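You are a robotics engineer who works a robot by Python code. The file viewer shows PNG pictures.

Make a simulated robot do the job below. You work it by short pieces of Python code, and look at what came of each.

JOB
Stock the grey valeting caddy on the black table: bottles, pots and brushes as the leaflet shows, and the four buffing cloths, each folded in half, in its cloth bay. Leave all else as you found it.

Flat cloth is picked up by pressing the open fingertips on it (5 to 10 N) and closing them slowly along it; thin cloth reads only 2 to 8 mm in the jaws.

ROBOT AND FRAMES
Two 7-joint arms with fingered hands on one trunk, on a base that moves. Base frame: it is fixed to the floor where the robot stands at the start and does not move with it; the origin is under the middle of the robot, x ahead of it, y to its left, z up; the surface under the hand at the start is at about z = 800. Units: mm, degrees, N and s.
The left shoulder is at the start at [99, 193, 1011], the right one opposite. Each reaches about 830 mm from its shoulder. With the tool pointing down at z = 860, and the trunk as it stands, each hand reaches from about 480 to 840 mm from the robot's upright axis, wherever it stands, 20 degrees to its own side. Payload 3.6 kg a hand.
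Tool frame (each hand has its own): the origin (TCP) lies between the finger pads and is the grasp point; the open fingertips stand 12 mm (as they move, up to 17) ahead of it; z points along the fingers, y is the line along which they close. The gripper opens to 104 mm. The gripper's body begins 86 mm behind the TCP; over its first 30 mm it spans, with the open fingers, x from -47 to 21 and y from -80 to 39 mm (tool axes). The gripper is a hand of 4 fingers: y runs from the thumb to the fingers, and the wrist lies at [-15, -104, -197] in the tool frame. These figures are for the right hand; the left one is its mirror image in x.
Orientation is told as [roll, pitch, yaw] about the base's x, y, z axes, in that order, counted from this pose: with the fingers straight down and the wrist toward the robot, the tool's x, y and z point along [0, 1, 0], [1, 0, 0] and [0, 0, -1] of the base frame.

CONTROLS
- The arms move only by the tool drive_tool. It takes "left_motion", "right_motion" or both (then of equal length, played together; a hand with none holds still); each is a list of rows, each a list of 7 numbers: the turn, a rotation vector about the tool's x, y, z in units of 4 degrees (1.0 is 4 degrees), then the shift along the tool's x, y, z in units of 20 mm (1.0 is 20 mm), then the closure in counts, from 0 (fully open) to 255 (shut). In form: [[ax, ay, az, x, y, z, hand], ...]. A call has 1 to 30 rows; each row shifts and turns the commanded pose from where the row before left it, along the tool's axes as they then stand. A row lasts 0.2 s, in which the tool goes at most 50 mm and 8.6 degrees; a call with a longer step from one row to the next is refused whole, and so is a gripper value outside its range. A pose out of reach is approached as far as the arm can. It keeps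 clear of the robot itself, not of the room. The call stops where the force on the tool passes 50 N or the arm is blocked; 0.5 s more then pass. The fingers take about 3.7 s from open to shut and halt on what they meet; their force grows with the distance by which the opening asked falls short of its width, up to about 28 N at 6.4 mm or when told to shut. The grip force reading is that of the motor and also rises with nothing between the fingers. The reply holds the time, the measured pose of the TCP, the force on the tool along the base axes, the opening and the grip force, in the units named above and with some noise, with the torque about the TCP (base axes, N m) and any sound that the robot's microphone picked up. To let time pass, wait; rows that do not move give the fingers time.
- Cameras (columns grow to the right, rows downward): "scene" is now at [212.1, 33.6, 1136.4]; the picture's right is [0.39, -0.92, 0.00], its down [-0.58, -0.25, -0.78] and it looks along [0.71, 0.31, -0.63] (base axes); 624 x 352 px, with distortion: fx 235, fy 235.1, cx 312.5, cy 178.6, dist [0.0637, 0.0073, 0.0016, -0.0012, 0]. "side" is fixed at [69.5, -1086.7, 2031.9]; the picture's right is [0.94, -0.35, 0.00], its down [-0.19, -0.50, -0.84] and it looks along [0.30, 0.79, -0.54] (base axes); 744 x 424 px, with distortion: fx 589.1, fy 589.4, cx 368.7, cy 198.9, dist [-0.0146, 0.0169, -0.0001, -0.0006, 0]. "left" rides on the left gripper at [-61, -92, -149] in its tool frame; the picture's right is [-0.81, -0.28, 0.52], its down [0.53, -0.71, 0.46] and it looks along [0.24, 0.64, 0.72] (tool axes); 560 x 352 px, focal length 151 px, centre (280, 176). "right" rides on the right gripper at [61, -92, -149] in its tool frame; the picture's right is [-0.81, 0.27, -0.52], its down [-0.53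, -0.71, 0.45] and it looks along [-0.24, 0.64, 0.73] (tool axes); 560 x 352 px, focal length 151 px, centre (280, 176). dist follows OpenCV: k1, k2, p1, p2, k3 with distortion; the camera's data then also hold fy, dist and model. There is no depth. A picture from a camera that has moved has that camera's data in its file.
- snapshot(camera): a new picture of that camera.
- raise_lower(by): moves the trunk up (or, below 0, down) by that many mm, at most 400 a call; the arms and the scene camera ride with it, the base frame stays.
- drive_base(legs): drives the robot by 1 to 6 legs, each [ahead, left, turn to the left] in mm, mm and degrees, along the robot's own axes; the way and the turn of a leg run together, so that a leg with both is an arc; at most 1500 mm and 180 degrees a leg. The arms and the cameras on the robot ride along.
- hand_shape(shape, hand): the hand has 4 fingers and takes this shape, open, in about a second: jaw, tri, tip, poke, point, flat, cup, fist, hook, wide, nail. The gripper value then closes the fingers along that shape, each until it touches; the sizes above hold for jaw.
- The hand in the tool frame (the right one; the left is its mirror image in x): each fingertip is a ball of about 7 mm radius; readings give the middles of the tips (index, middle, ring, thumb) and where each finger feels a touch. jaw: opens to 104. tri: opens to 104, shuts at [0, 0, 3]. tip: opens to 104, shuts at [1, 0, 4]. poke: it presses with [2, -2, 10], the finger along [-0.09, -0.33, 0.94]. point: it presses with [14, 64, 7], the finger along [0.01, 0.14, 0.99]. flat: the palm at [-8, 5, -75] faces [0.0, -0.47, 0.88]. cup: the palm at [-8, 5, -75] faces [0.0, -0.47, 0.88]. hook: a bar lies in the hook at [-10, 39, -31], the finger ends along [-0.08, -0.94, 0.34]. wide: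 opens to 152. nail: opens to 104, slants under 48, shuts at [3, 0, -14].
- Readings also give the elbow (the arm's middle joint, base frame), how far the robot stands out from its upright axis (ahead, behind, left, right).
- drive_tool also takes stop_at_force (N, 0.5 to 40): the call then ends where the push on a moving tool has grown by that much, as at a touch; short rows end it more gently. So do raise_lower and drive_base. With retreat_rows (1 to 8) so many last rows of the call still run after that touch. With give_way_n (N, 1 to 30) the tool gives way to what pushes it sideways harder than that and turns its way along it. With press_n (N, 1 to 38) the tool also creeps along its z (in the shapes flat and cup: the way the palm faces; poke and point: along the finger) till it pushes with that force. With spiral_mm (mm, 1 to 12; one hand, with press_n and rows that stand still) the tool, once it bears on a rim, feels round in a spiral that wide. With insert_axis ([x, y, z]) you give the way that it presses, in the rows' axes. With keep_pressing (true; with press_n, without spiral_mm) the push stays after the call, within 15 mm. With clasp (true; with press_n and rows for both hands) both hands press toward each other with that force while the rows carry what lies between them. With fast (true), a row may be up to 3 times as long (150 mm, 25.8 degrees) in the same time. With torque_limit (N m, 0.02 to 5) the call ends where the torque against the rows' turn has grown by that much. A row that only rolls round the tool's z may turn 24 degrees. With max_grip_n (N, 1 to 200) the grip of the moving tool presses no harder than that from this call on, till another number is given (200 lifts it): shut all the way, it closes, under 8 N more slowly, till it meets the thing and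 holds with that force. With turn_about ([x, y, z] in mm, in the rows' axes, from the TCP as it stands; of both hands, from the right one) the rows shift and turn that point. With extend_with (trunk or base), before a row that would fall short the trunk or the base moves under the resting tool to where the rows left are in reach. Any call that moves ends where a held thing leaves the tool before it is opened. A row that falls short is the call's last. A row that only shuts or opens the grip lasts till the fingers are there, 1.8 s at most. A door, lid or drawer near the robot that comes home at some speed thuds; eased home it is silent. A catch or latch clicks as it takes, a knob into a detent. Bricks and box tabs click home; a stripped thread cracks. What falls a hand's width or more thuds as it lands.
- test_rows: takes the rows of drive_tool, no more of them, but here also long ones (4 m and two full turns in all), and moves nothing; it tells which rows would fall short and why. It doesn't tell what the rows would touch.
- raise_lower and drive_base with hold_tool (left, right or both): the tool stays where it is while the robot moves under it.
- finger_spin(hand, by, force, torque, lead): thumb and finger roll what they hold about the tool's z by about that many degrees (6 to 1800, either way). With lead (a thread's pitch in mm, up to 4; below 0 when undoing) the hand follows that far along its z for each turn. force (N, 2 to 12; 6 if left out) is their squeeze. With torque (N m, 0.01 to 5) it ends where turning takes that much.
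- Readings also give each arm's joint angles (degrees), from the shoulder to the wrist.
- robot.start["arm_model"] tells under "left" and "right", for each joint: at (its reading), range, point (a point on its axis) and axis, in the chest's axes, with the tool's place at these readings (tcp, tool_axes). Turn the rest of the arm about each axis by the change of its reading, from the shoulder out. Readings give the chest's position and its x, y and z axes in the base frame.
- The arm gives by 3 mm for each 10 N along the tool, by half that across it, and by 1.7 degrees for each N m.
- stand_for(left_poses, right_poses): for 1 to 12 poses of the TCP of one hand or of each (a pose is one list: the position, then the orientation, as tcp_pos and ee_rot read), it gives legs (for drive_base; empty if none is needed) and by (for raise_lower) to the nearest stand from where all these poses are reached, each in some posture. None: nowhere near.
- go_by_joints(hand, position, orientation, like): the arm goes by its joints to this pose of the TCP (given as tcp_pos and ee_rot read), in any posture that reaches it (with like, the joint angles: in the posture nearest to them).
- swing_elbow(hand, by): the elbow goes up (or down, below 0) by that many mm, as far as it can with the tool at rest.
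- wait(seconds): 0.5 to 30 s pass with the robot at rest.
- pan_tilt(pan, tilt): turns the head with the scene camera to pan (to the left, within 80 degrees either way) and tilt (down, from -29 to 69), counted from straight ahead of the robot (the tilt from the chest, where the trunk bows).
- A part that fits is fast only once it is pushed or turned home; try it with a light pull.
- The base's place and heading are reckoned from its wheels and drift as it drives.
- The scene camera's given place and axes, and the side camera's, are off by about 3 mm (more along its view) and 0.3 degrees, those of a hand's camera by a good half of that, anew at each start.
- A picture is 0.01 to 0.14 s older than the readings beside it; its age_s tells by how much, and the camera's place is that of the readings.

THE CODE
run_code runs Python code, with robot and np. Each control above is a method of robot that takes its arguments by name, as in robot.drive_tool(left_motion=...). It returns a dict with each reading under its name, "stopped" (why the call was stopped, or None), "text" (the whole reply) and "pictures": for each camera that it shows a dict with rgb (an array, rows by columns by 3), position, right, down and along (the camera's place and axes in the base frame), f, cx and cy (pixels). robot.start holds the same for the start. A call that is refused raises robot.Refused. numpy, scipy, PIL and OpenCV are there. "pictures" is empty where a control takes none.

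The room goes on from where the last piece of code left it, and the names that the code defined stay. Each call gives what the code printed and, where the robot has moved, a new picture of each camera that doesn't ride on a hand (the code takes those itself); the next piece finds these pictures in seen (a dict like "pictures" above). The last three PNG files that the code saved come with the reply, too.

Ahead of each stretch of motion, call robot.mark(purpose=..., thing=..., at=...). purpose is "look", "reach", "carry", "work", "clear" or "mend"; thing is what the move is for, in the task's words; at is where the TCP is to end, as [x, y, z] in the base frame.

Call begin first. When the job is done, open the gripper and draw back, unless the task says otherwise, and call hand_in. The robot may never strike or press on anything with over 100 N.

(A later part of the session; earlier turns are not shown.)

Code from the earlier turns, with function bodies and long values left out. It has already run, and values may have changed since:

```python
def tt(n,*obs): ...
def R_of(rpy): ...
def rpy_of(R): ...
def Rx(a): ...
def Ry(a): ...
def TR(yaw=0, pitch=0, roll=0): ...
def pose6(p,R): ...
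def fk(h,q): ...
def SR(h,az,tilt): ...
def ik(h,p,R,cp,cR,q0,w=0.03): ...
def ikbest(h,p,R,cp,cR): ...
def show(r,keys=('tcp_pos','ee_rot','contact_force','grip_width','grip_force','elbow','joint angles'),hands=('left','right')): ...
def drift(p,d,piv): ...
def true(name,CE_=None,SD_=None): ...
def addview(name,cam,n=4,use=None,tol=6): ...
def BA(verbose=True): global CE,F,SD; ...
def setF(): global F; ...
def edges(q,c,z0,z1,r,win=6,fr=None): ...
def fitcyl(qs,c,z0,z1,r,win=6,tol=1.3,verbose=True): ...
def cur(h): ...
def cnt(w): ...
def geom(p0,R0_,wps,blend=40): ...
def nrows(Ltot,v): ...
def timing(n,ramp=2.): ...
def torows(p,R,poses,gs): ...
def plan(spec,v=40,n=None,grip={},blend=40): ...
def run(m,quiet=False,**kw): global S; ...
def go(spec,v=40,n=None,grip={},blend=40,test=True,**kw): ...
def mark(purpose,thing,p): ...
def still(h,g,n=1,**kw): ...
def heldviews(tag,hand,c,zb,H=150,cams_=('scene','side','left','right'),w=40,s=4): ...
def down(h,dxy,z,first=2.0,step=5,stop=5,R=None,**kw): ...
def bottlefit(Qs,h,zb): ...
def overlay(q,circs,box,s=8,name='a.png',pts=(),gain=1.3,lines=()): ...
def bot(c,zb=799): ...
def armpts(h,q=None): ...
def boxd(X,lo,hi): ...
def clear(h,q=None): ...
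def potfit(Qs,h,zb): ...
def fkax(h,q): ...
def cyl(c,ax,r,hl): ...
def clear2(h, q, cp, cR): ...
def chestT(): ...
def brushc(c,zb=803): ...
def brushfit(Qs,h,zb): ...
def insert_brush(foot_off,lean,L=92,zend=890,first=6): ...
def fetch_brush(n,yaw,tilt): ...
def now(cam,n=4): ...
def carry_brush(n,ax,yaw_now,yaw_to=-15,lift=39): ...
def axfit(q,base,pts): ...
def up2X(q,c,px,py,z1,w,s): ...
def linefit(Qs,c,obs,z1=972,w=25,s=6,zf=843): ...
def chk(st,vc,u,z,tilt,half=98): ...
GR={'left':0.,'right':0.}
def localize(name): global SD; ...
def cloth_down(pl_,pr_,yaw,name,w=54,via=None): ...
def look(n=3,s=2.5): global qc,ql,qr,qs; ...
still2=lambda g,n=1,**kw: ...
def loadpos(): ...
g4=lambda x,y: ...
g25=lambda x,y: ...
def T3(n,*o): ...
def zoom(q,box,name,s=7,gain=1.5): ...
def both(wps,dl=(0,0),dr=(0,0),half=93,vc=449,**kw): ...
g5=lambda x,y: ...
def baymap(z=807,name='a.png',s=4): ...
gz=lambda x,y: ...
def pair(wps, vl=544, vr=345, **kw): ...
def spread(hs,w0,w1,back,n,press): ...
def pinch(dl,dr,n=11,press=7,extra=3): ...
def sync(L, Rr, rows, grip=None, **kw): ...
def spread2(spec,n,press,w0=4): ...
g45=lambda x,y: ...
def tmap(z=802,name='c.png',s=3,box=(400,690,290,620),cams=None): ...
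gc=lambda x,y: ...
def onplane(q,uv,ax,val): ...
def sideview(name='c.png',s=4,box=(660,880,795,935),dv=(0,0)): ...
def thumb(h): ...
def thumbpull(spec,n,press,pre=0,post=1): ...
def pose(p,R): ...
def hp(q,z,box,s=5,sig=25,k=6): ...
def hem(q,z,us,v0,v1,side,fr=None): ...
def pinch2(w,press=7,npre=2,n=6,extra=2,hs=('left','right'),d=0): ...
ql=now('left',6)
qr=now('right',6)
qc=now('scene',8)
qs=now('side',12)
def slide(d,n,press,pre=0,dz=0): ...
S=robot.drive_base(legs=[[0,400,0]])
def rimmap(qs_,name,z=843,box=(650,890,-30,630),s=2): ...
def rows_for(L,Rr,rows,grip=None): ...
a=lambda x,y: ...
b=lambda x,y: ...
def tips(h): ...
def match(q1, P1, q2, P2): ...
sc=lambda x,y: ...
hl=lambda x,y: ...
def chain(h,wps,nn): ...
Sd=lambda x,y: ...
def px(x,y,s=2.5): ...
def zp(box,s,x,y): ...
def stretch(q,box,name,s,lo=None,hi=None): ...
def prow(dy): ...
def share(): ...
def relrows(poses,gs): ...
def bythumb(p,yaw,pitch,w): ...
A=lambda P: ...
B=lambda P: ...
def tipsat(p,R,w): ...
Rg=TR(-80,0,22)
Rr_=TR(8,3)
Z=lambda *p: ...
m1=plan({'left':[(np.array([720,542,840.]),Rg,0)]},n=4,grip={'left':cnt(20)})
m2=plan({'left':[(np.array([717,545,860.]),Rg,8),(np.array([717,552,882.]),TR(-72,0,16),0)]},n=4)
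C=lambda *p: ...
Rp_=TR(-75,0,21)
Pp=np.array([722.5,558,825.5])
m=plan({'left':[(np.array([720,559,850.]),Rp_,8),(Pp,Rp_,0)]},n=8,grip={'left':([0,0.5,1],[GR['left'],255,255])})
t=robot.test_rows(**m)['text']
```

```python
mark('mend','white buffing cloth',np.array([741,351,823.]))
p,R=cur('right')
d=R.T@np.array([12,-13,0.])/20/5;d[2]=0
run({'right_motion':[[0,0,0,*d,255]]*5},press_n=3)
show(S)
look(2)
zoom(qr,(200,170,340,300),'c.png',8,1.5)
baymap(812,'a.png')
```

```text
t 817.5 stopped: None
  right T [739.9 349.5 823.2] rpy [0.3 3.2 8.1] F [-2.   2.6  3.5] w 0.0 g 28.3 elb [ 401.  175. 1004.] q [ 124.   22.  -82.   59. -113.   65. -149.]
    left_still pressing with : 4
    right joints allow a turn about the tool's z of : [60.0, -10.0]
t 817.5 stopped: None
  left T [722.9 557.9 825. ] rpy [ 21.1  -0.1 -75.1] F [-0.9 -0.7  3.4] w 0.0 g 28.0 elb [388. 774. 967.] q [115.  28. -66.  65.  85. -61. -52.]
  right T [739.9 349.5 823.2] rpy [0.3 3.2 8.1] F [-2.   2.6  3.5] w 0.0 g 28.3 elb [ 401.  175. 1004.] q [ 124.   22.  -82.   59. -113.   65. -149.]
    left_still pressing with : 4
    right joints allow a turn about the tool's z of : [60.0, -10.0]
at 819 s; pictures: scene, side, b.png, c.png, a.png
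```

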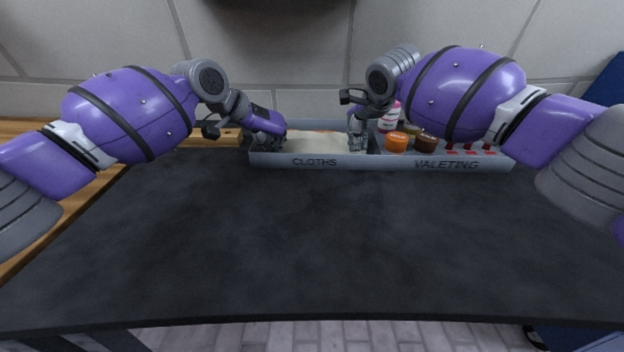

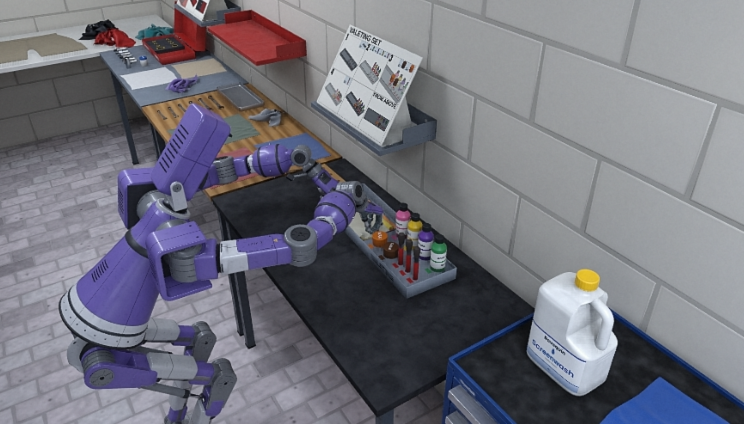

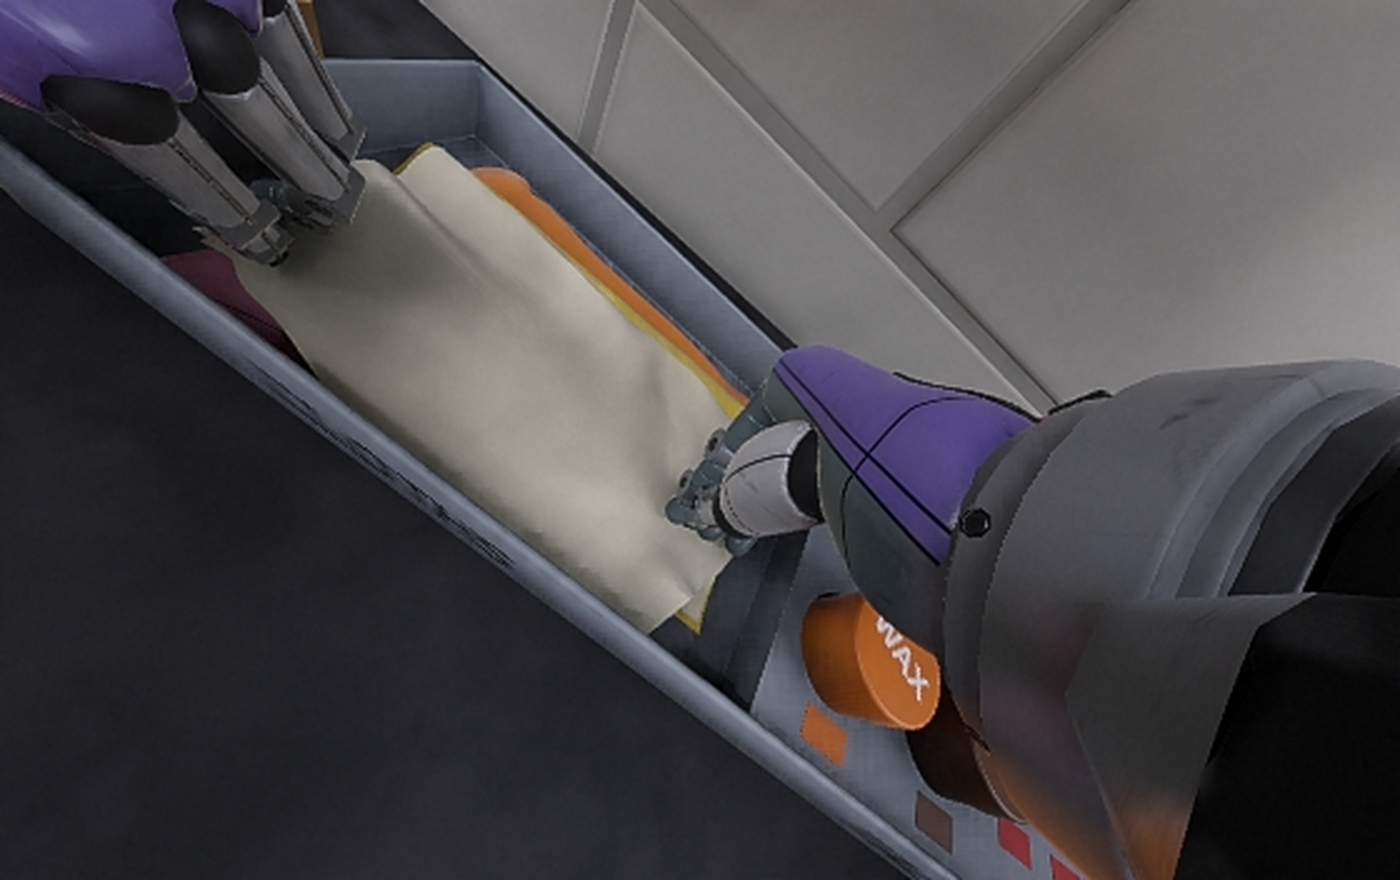

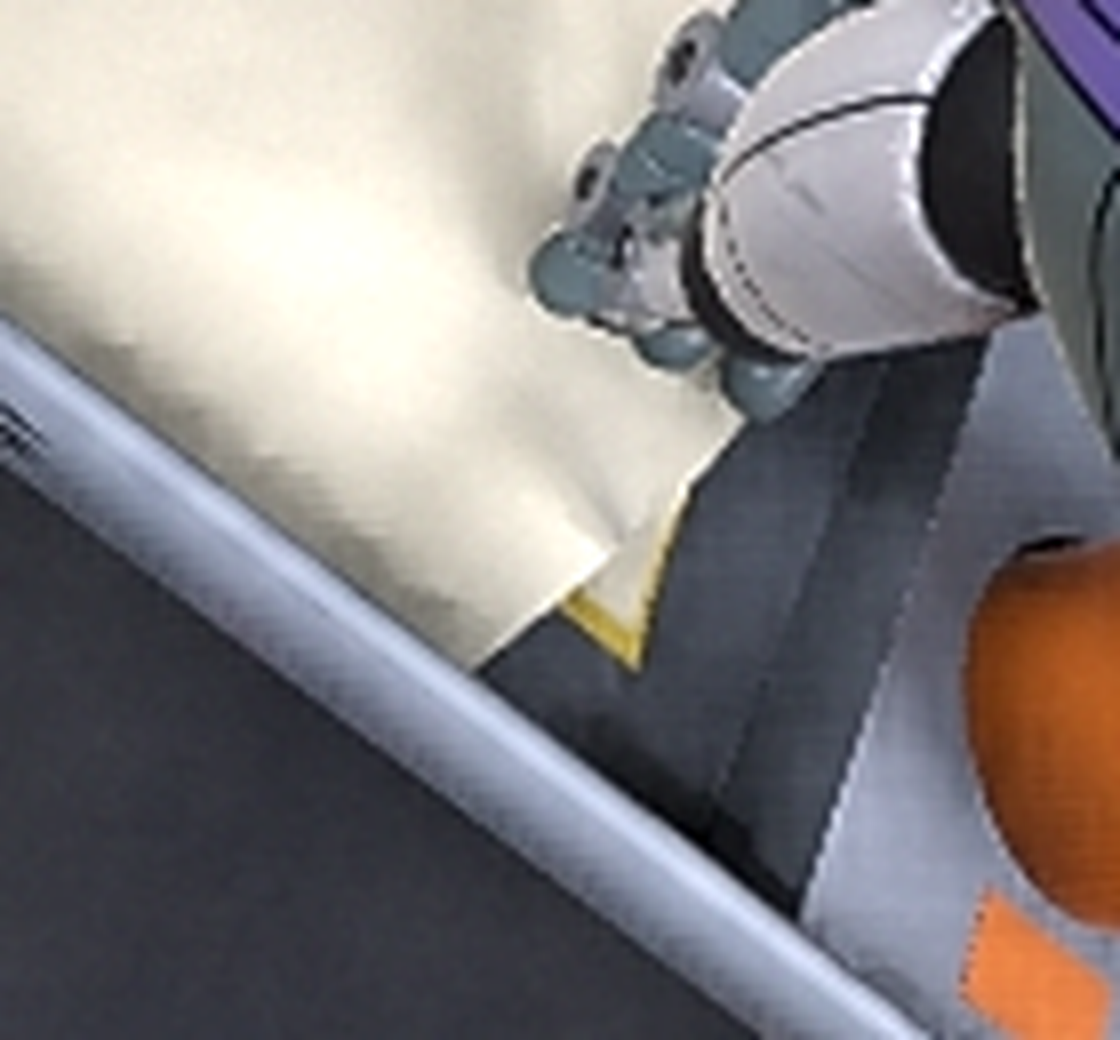

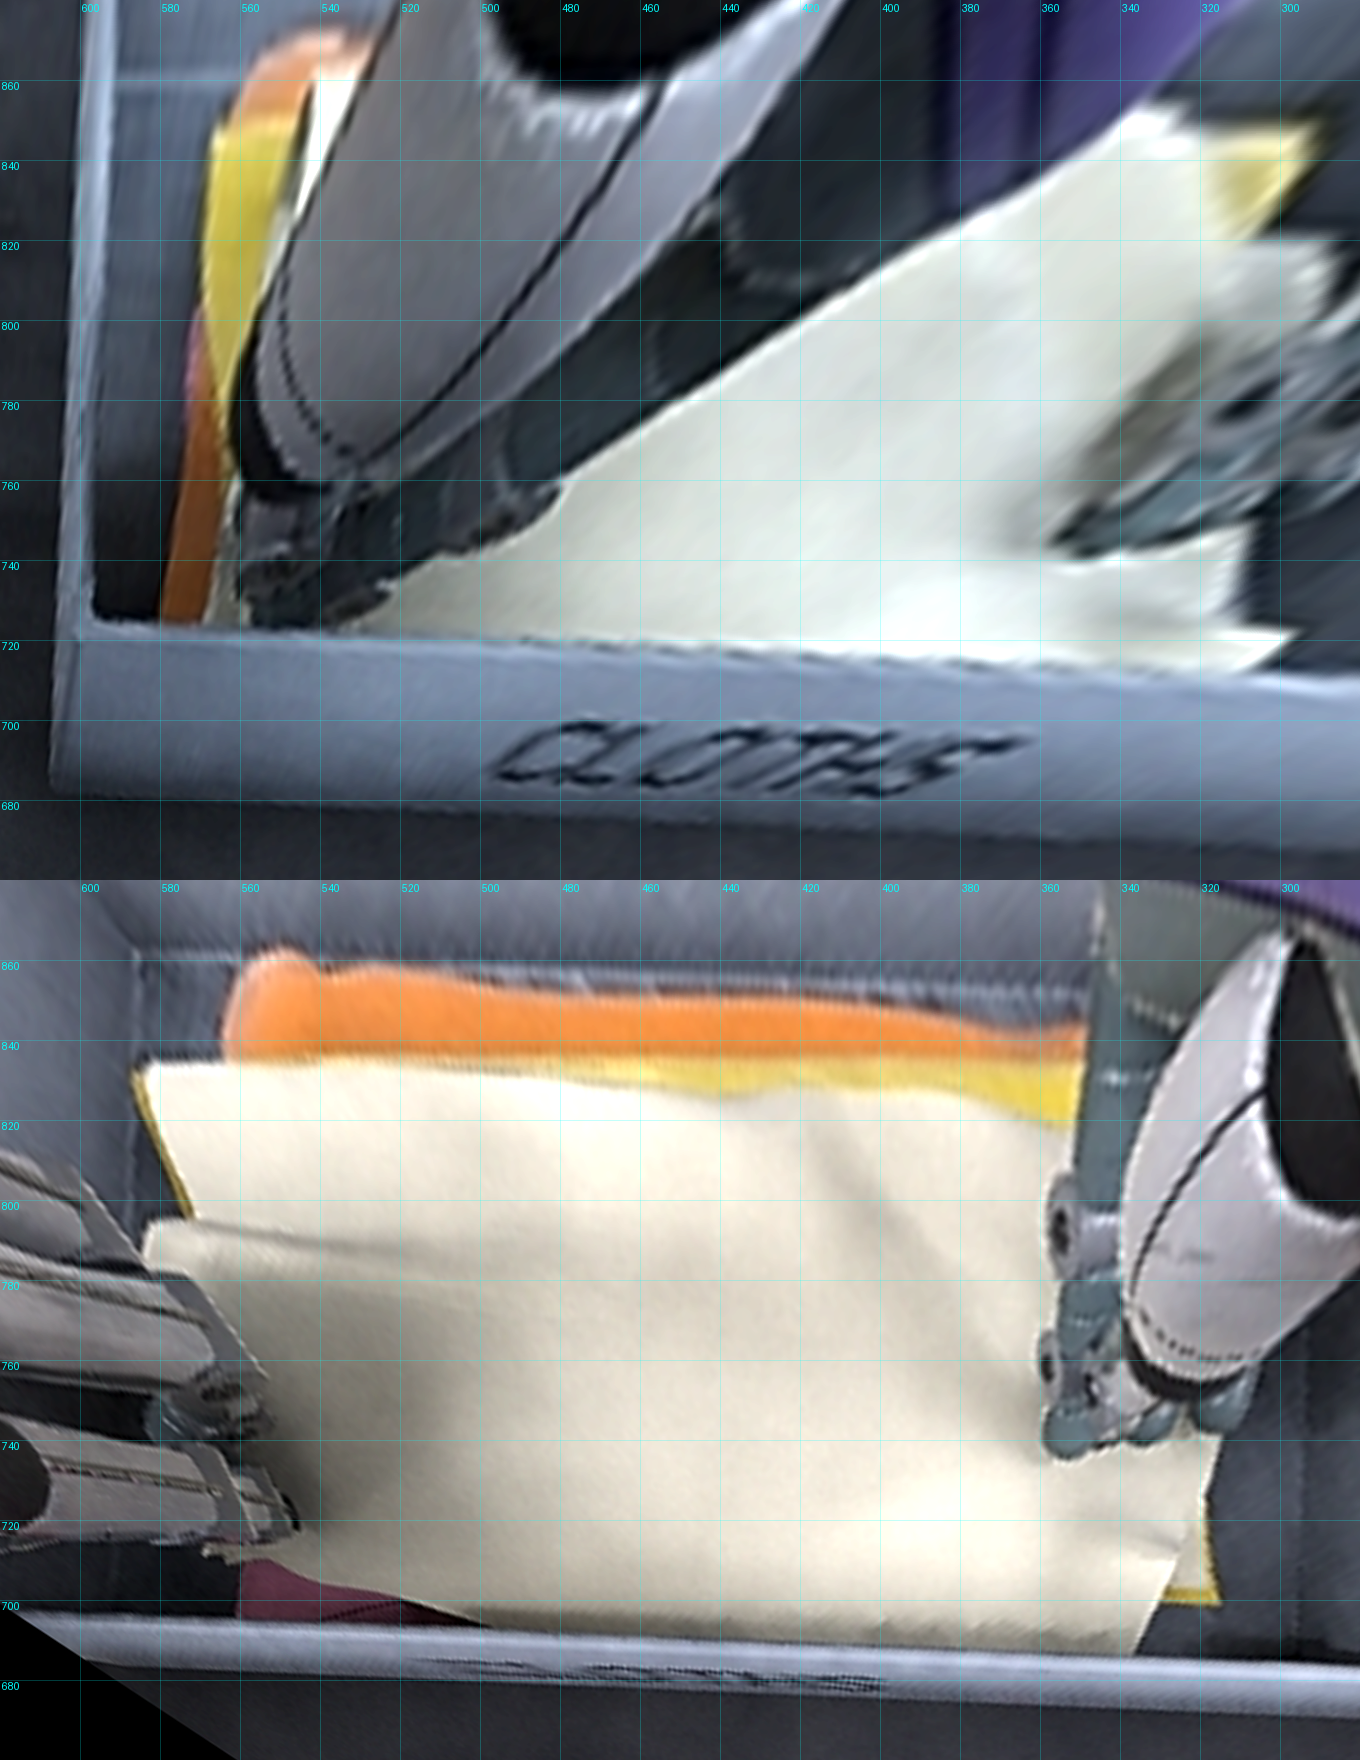

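```python
mark('mend','white buffing cloth',np.array([757,350,823.]))
p,R=cur('right')
d=R.T@np.array([18,0,0.])/20/5;d[2]=0
m={'right_motion':[[0,0,0,*d,255]]*5}
print(robot.test_rows(**m)['text'].split('\n')[0])
run(m,press_n=3)
show(S)
look(2)
zoom(qr,(190,170,330,300),'c.png',8,1.5)
baymap(812,'a.png')
```

```text
every row is in reach
t 820.9 stopped: None
  right T [757.8 347.6 823.3] rpy [0.2 3.3 8. ] F [-2.6  0.5  4.3] w 0.0 g 27.4 elb [ 407.  196. 1006.] q [ 124.   18.  -81.   50. -111.   64. -154.]
    left_still pressing with : 4
    right joints allow a turn about the tool's z of : [50.0, -10.0]
t 820.9 stopped: None
  left T [722.9 557.8 824.9] rpy [ 21.1   0.  -75.1] F [-0.9 -1.   3.5] w 0.0 g 28.0 elb [388. 774. 967.] q [115.  28. -66.  65.  85. -61. -52.]
  right T [757.8 347.6 823.3] rpy [0.2 3.3 8. ] F [-2.6  0.5  4.3] w 0.0 g 27.4 elb [ 407.  196. 1006.] q [ 124.   18.  -81.   50. -111.   64. -154.]
    left_still pressing with : 4
    right joints allow a turn about the tool's z of : [50.0, -10.0]
at 823 s; pictures: scene, side, b.png, c.png, a.png
```

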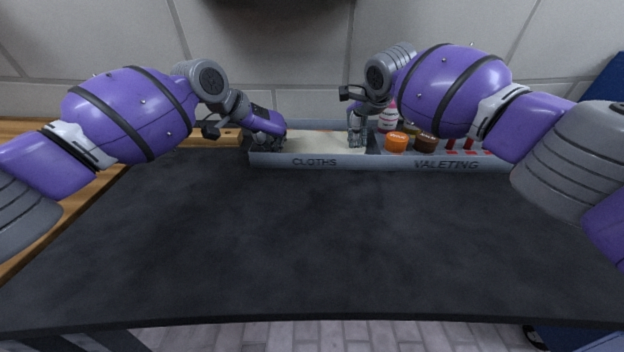

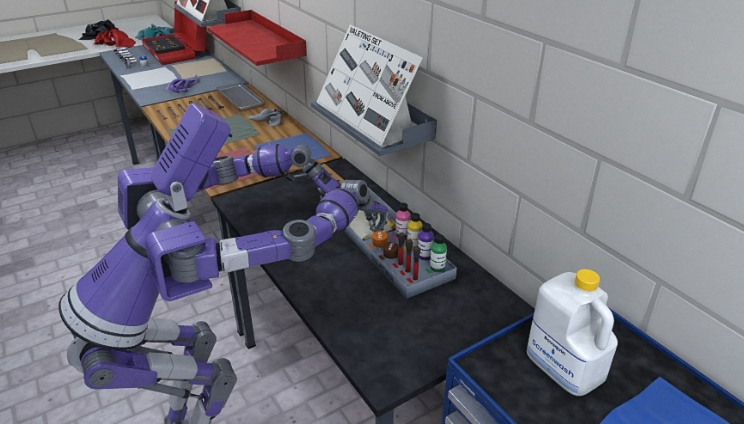

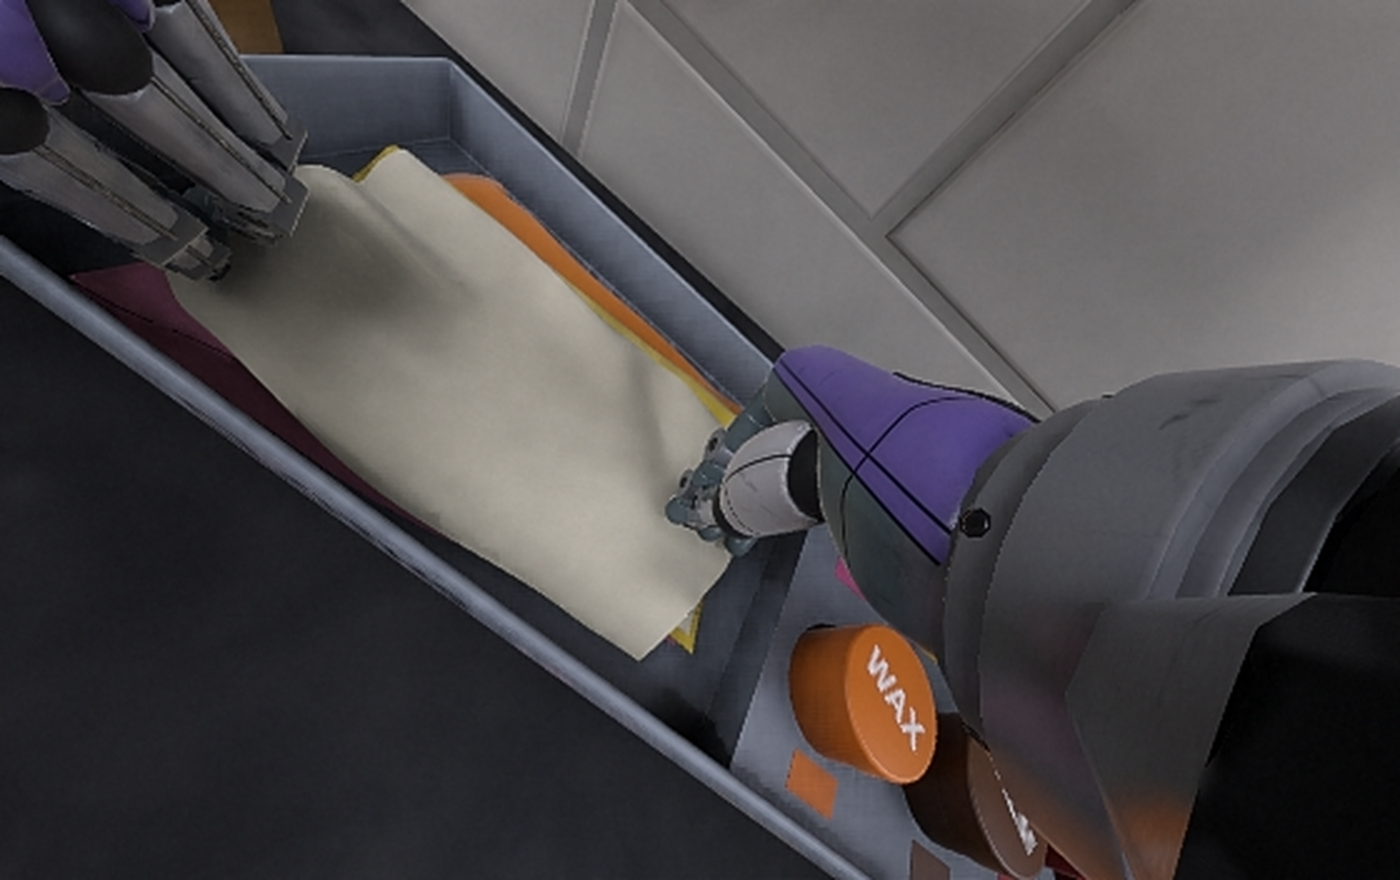

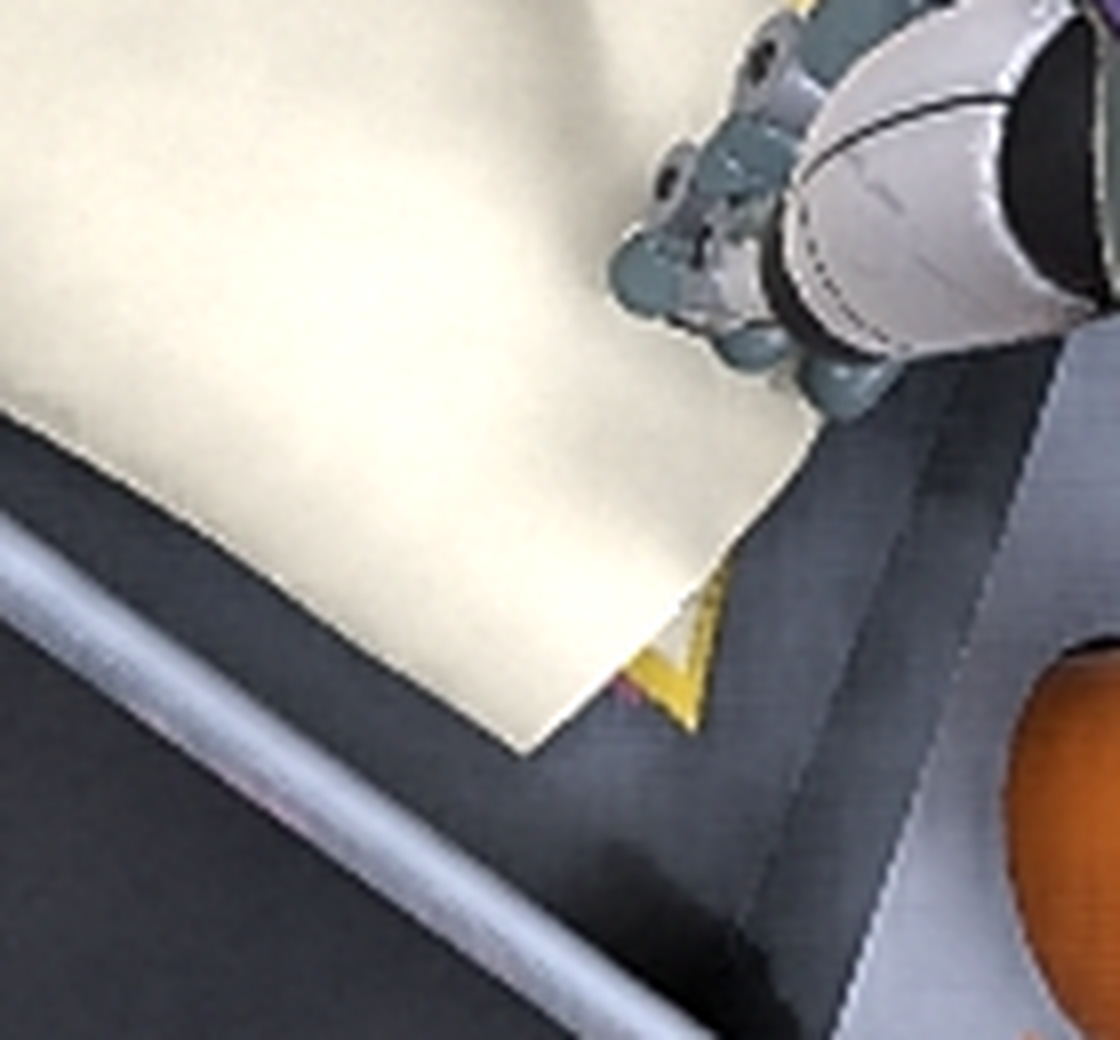

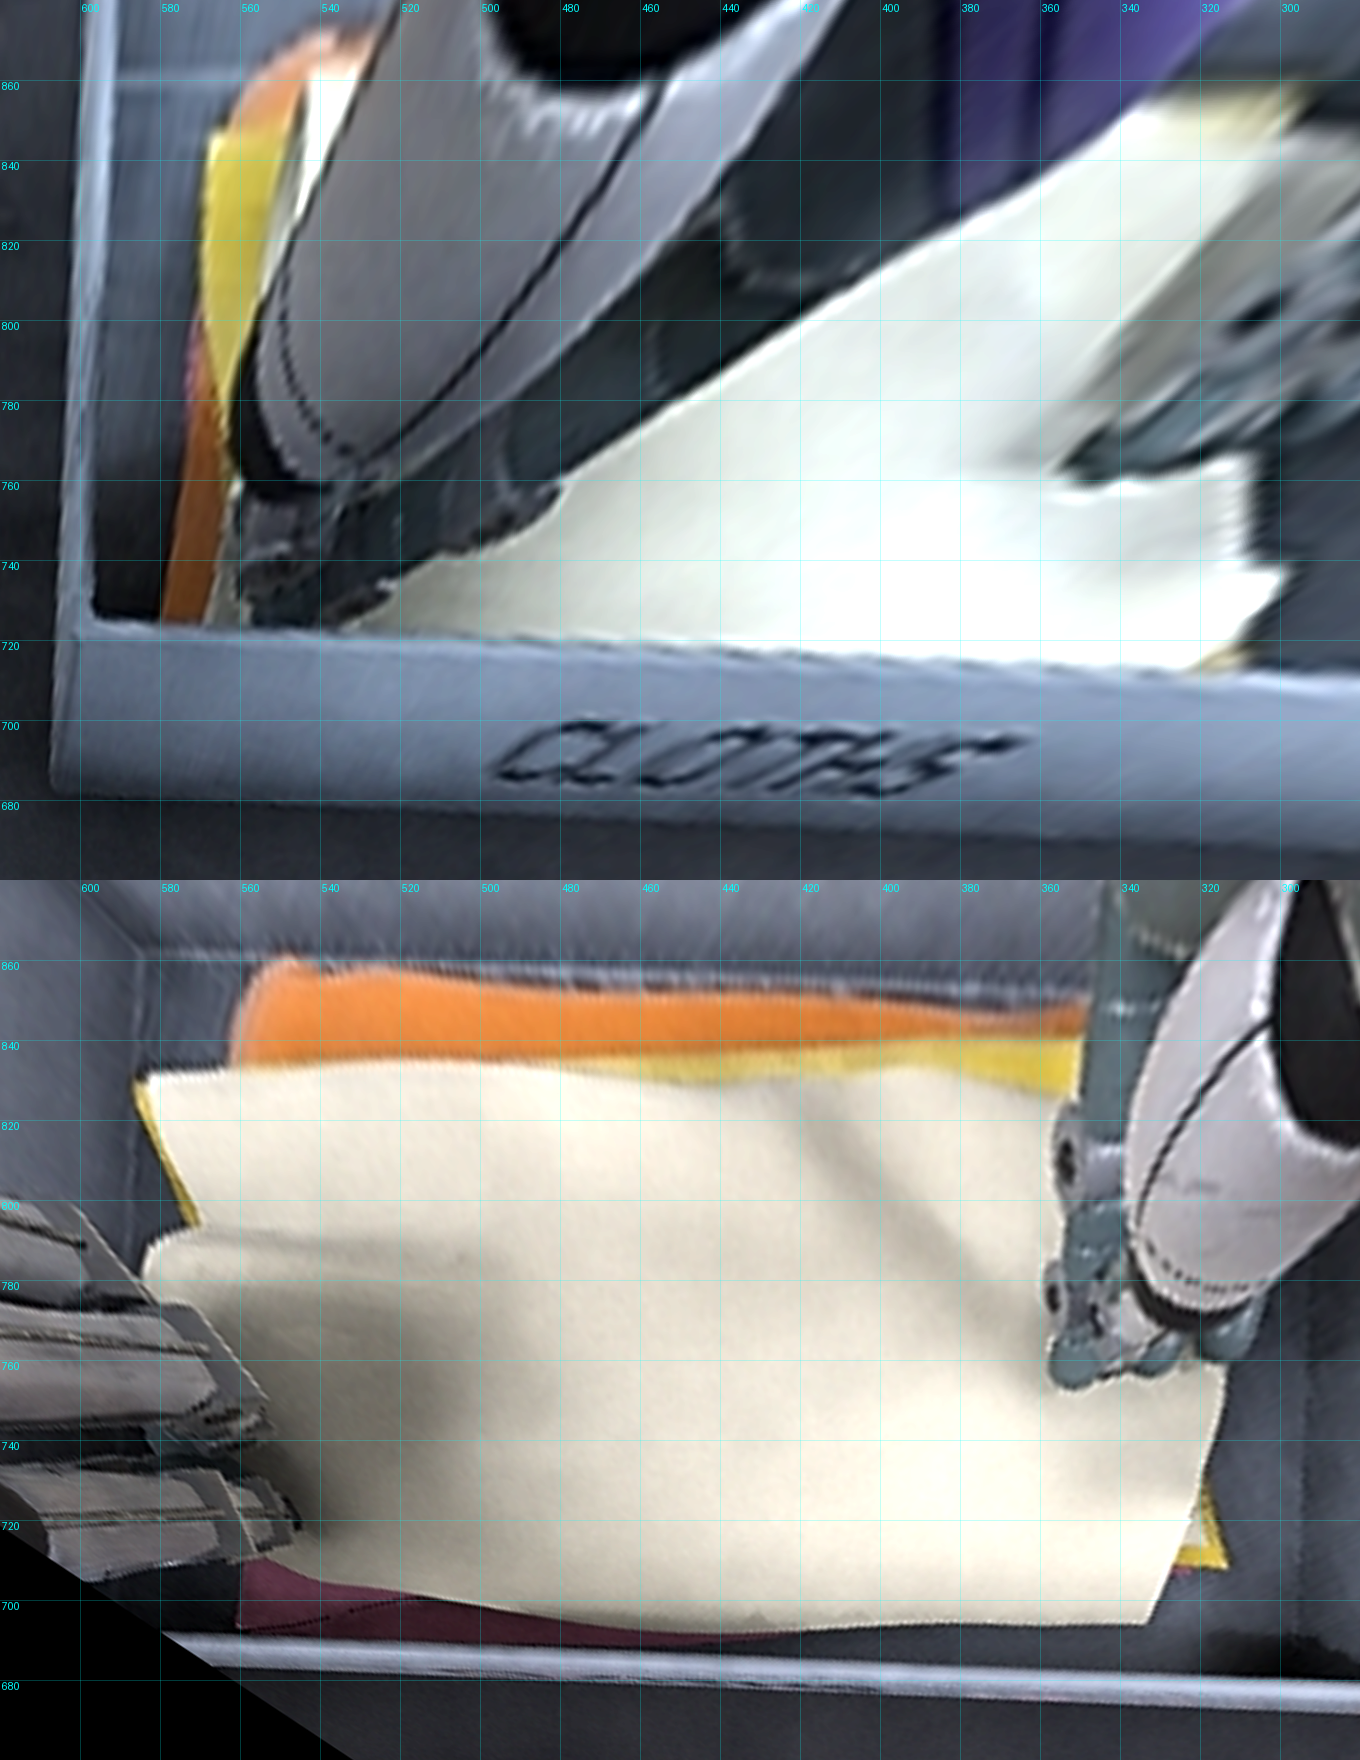

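```python
mark('clear','white buffing cloth',np.array([745,355,940.]))
S=robot.wait(seconds=0.5) if False else S
m=plan({'left':[(np.array([719,557,855.]),Rp_,10),(np.array([722,548,945.]),TR(-40,-3,5),0)],
        'right':[(np.array([757,348,855.]),Rr_,10),(np.array([745,355,940.]),TR(6,-4),0)]},n=11,
       grip={'left':([0,0.3,1],[255,255,cnt(50)]),'right':([0,0.3,1],[255,255,cnt(50)])})
t=robot.test_rows(**m)['text'];print(t.split('\n')[0])
if 'every row is in reach' in t:
    run(m)
    look(3)
    baymap(815,'c.png')
```

```text
every row is in reach
t 825.6 stopped: None
  left T [722.5 548.7 943.8] rpy [  5.2  -2.9 -39.7] F [-0.6 -0.3  0.8] w 47.3 g 0.1 elb [ 398.  756. 1036.] q [129.  25. -67.  62.  78. -71.  -5.]
  right T [745.8 355.4 937.5] rpy [ 0.  -4.1  6.2] F [ 0.   0.  -0.5] w 46.4 g 0.0 elb [ 397.  171. 1056.] q [ 134.   23.  -79.   63. -114.   70. -145.]
    left joints allow a turn about the tool's z of : [30.0, -110.0]
    right joints allow a turn about the tool's z of : [60.0, -20.0]
at 826 s; pictures: scene, side, a.png, b.png, c.png
```

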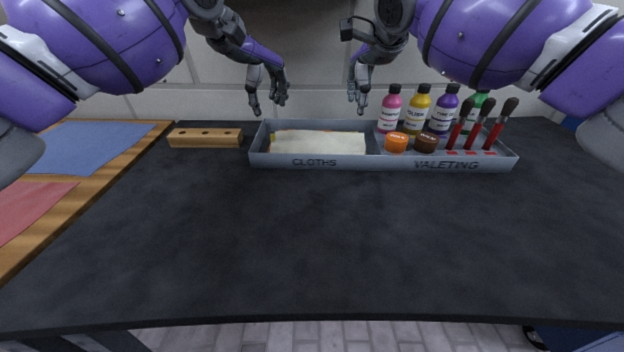

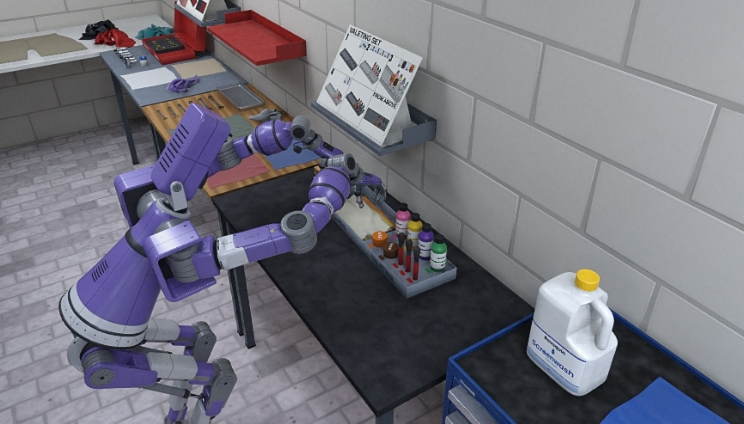

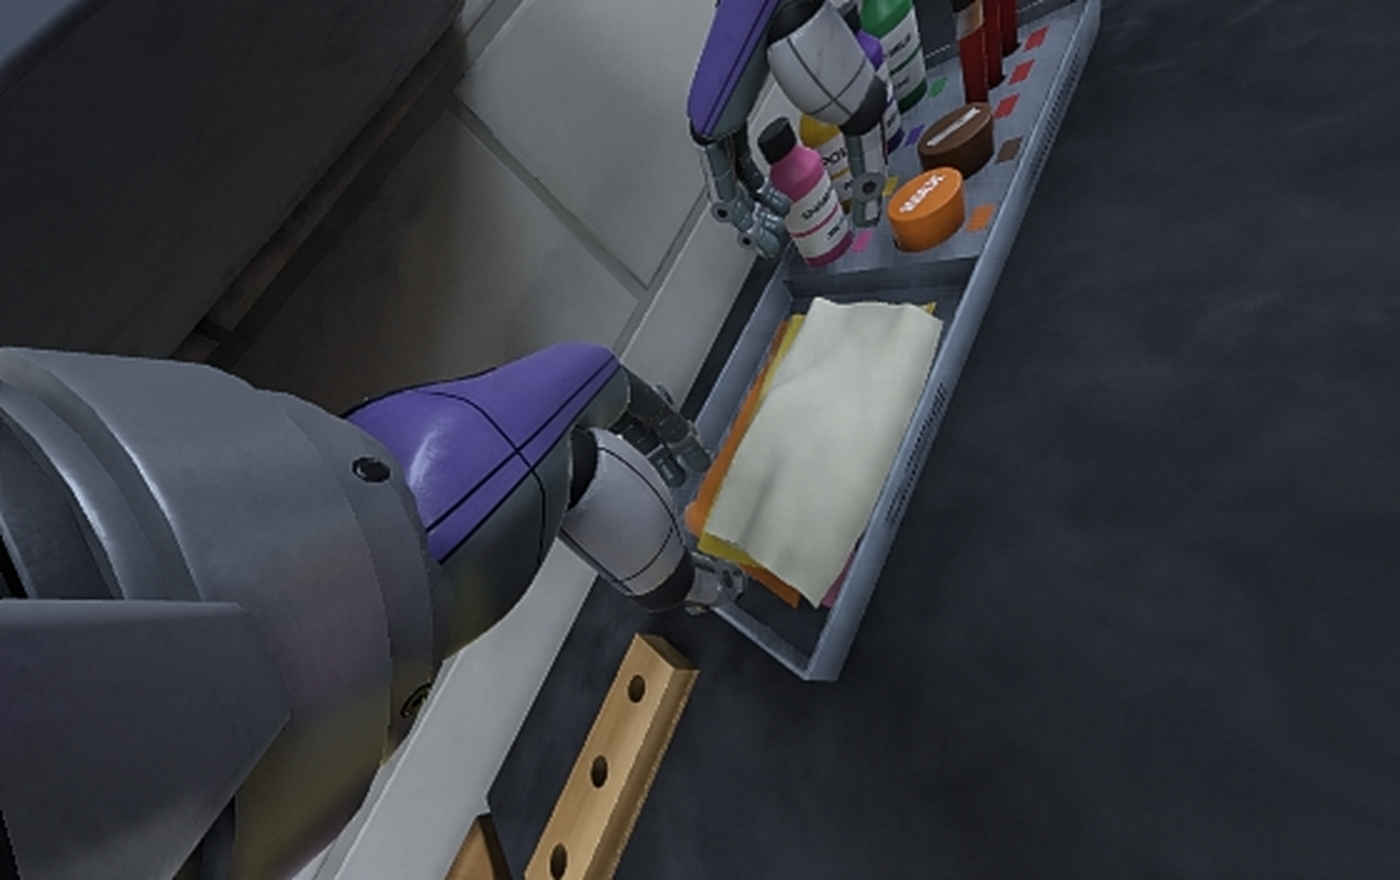

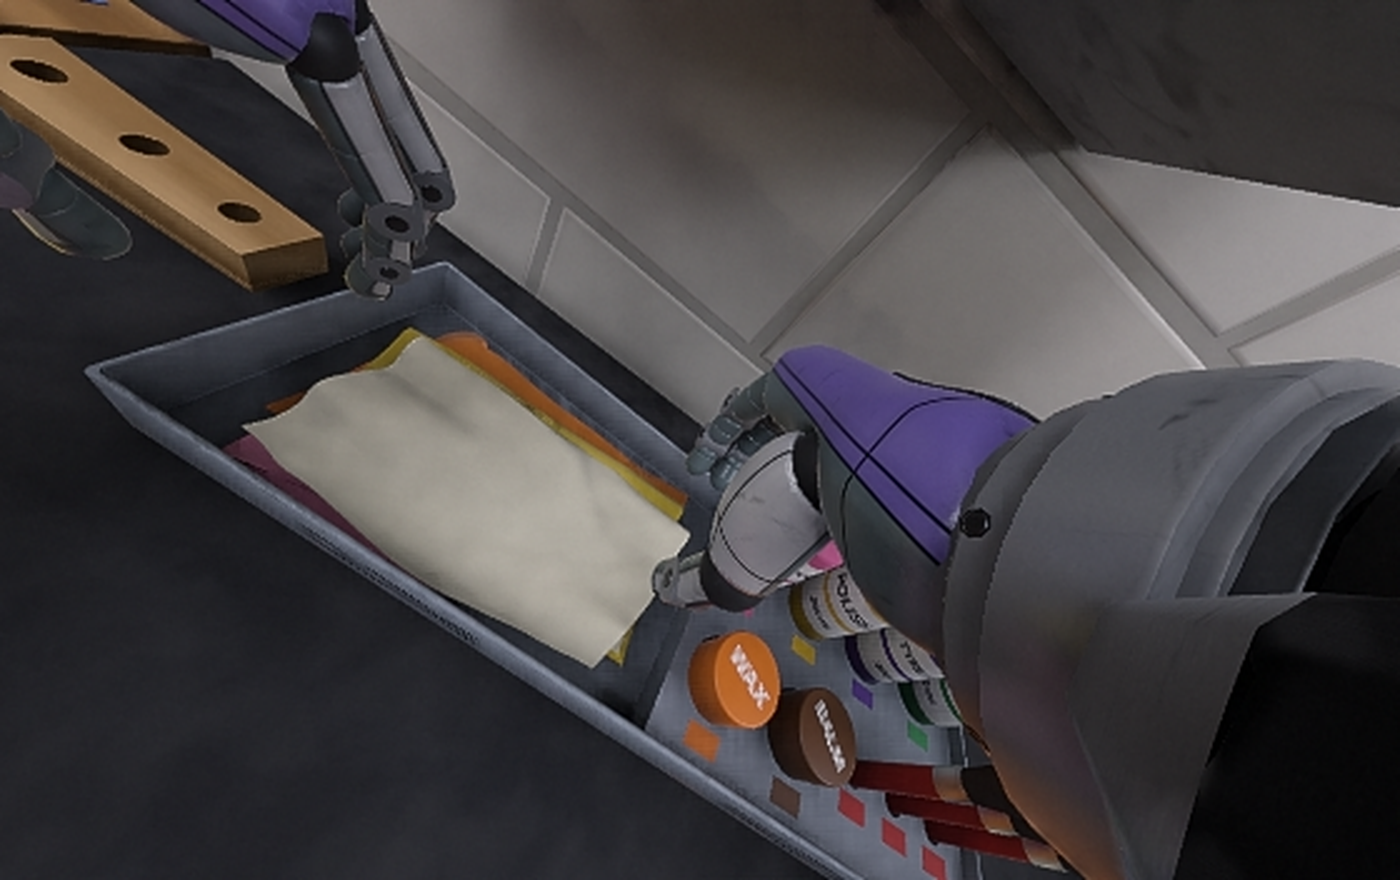

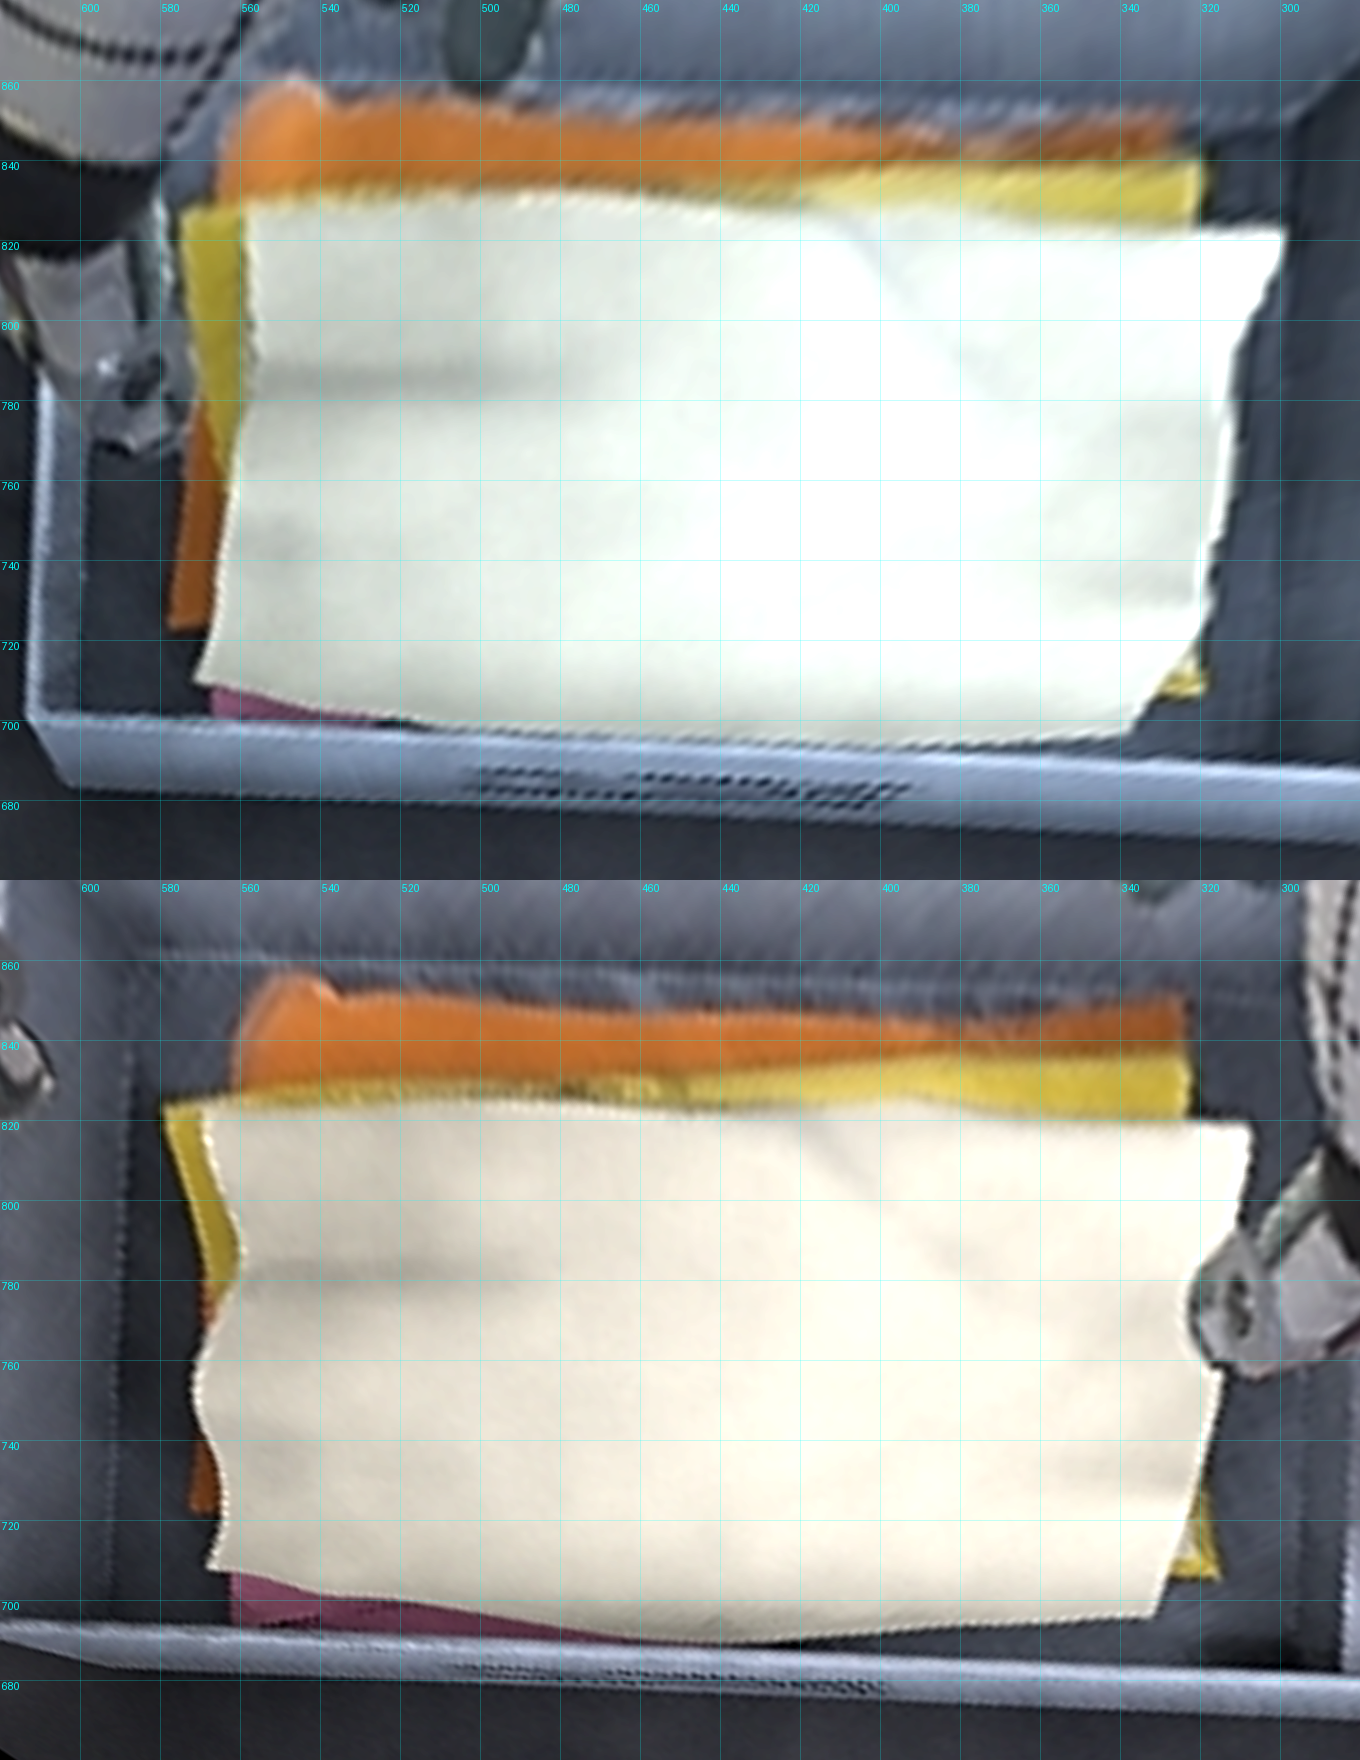

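```python
mark('clear','grey valeting caddy',np.array([565,300,1000.]))
m=plan({'left':[(np.array([670,560,975.]),TR(-28,-8),30),(np.array([565,600,1000.]),TR(-15,-12),0)],
        'right':[(np.array([680,345,975.]),TR(6,-8),30),(np.array([565,300,1000.]),TR(5,-12),0)]},n=10,grip={'left':0,'right':0})
t=robot.test_rows(**m)['text'];print(t.split('\n')[0])
if 'every row is in reach' in t:
    run(m)
    look(3)
    zoom(qc,(150,60,540,190),'c.png',3.6,1.2)
    zoom(qr,(110,40,400,260),'b.png',4.5,1.3)
    zoom(qs,(300,150,480,310),'a.png',6,1.1)
```

```text
every row is in reach
t 828.0 stopped: None
  left T [ 565.5  600.6 1000.2] rpy [ -0.4 -11.9 -15.1] F [-0.5 -0.3  0.7] w 101.2 g 0.1 elb [ 314.  882. 1038.] q [130.  52. -62. 117.  69. -83.  47.]
  right T [ 564.7  299.6 1000.2] rpy [ -0.1 -12.1   5.1] F [-0.2 -0.2 -0.2] w 98.6 g 0.1 elb [ 303.   32. 1065.] q [ 139.   53.  -73.  118. -113.   85. -122.]
    left joints allow a turn about the tool's z of : [190.0, -150.0]
    right joints allow a turn about the tool's z of : [310.0, -30.0]
at 828 s; pictures: scene, side, c.png, b.png, a.png
```

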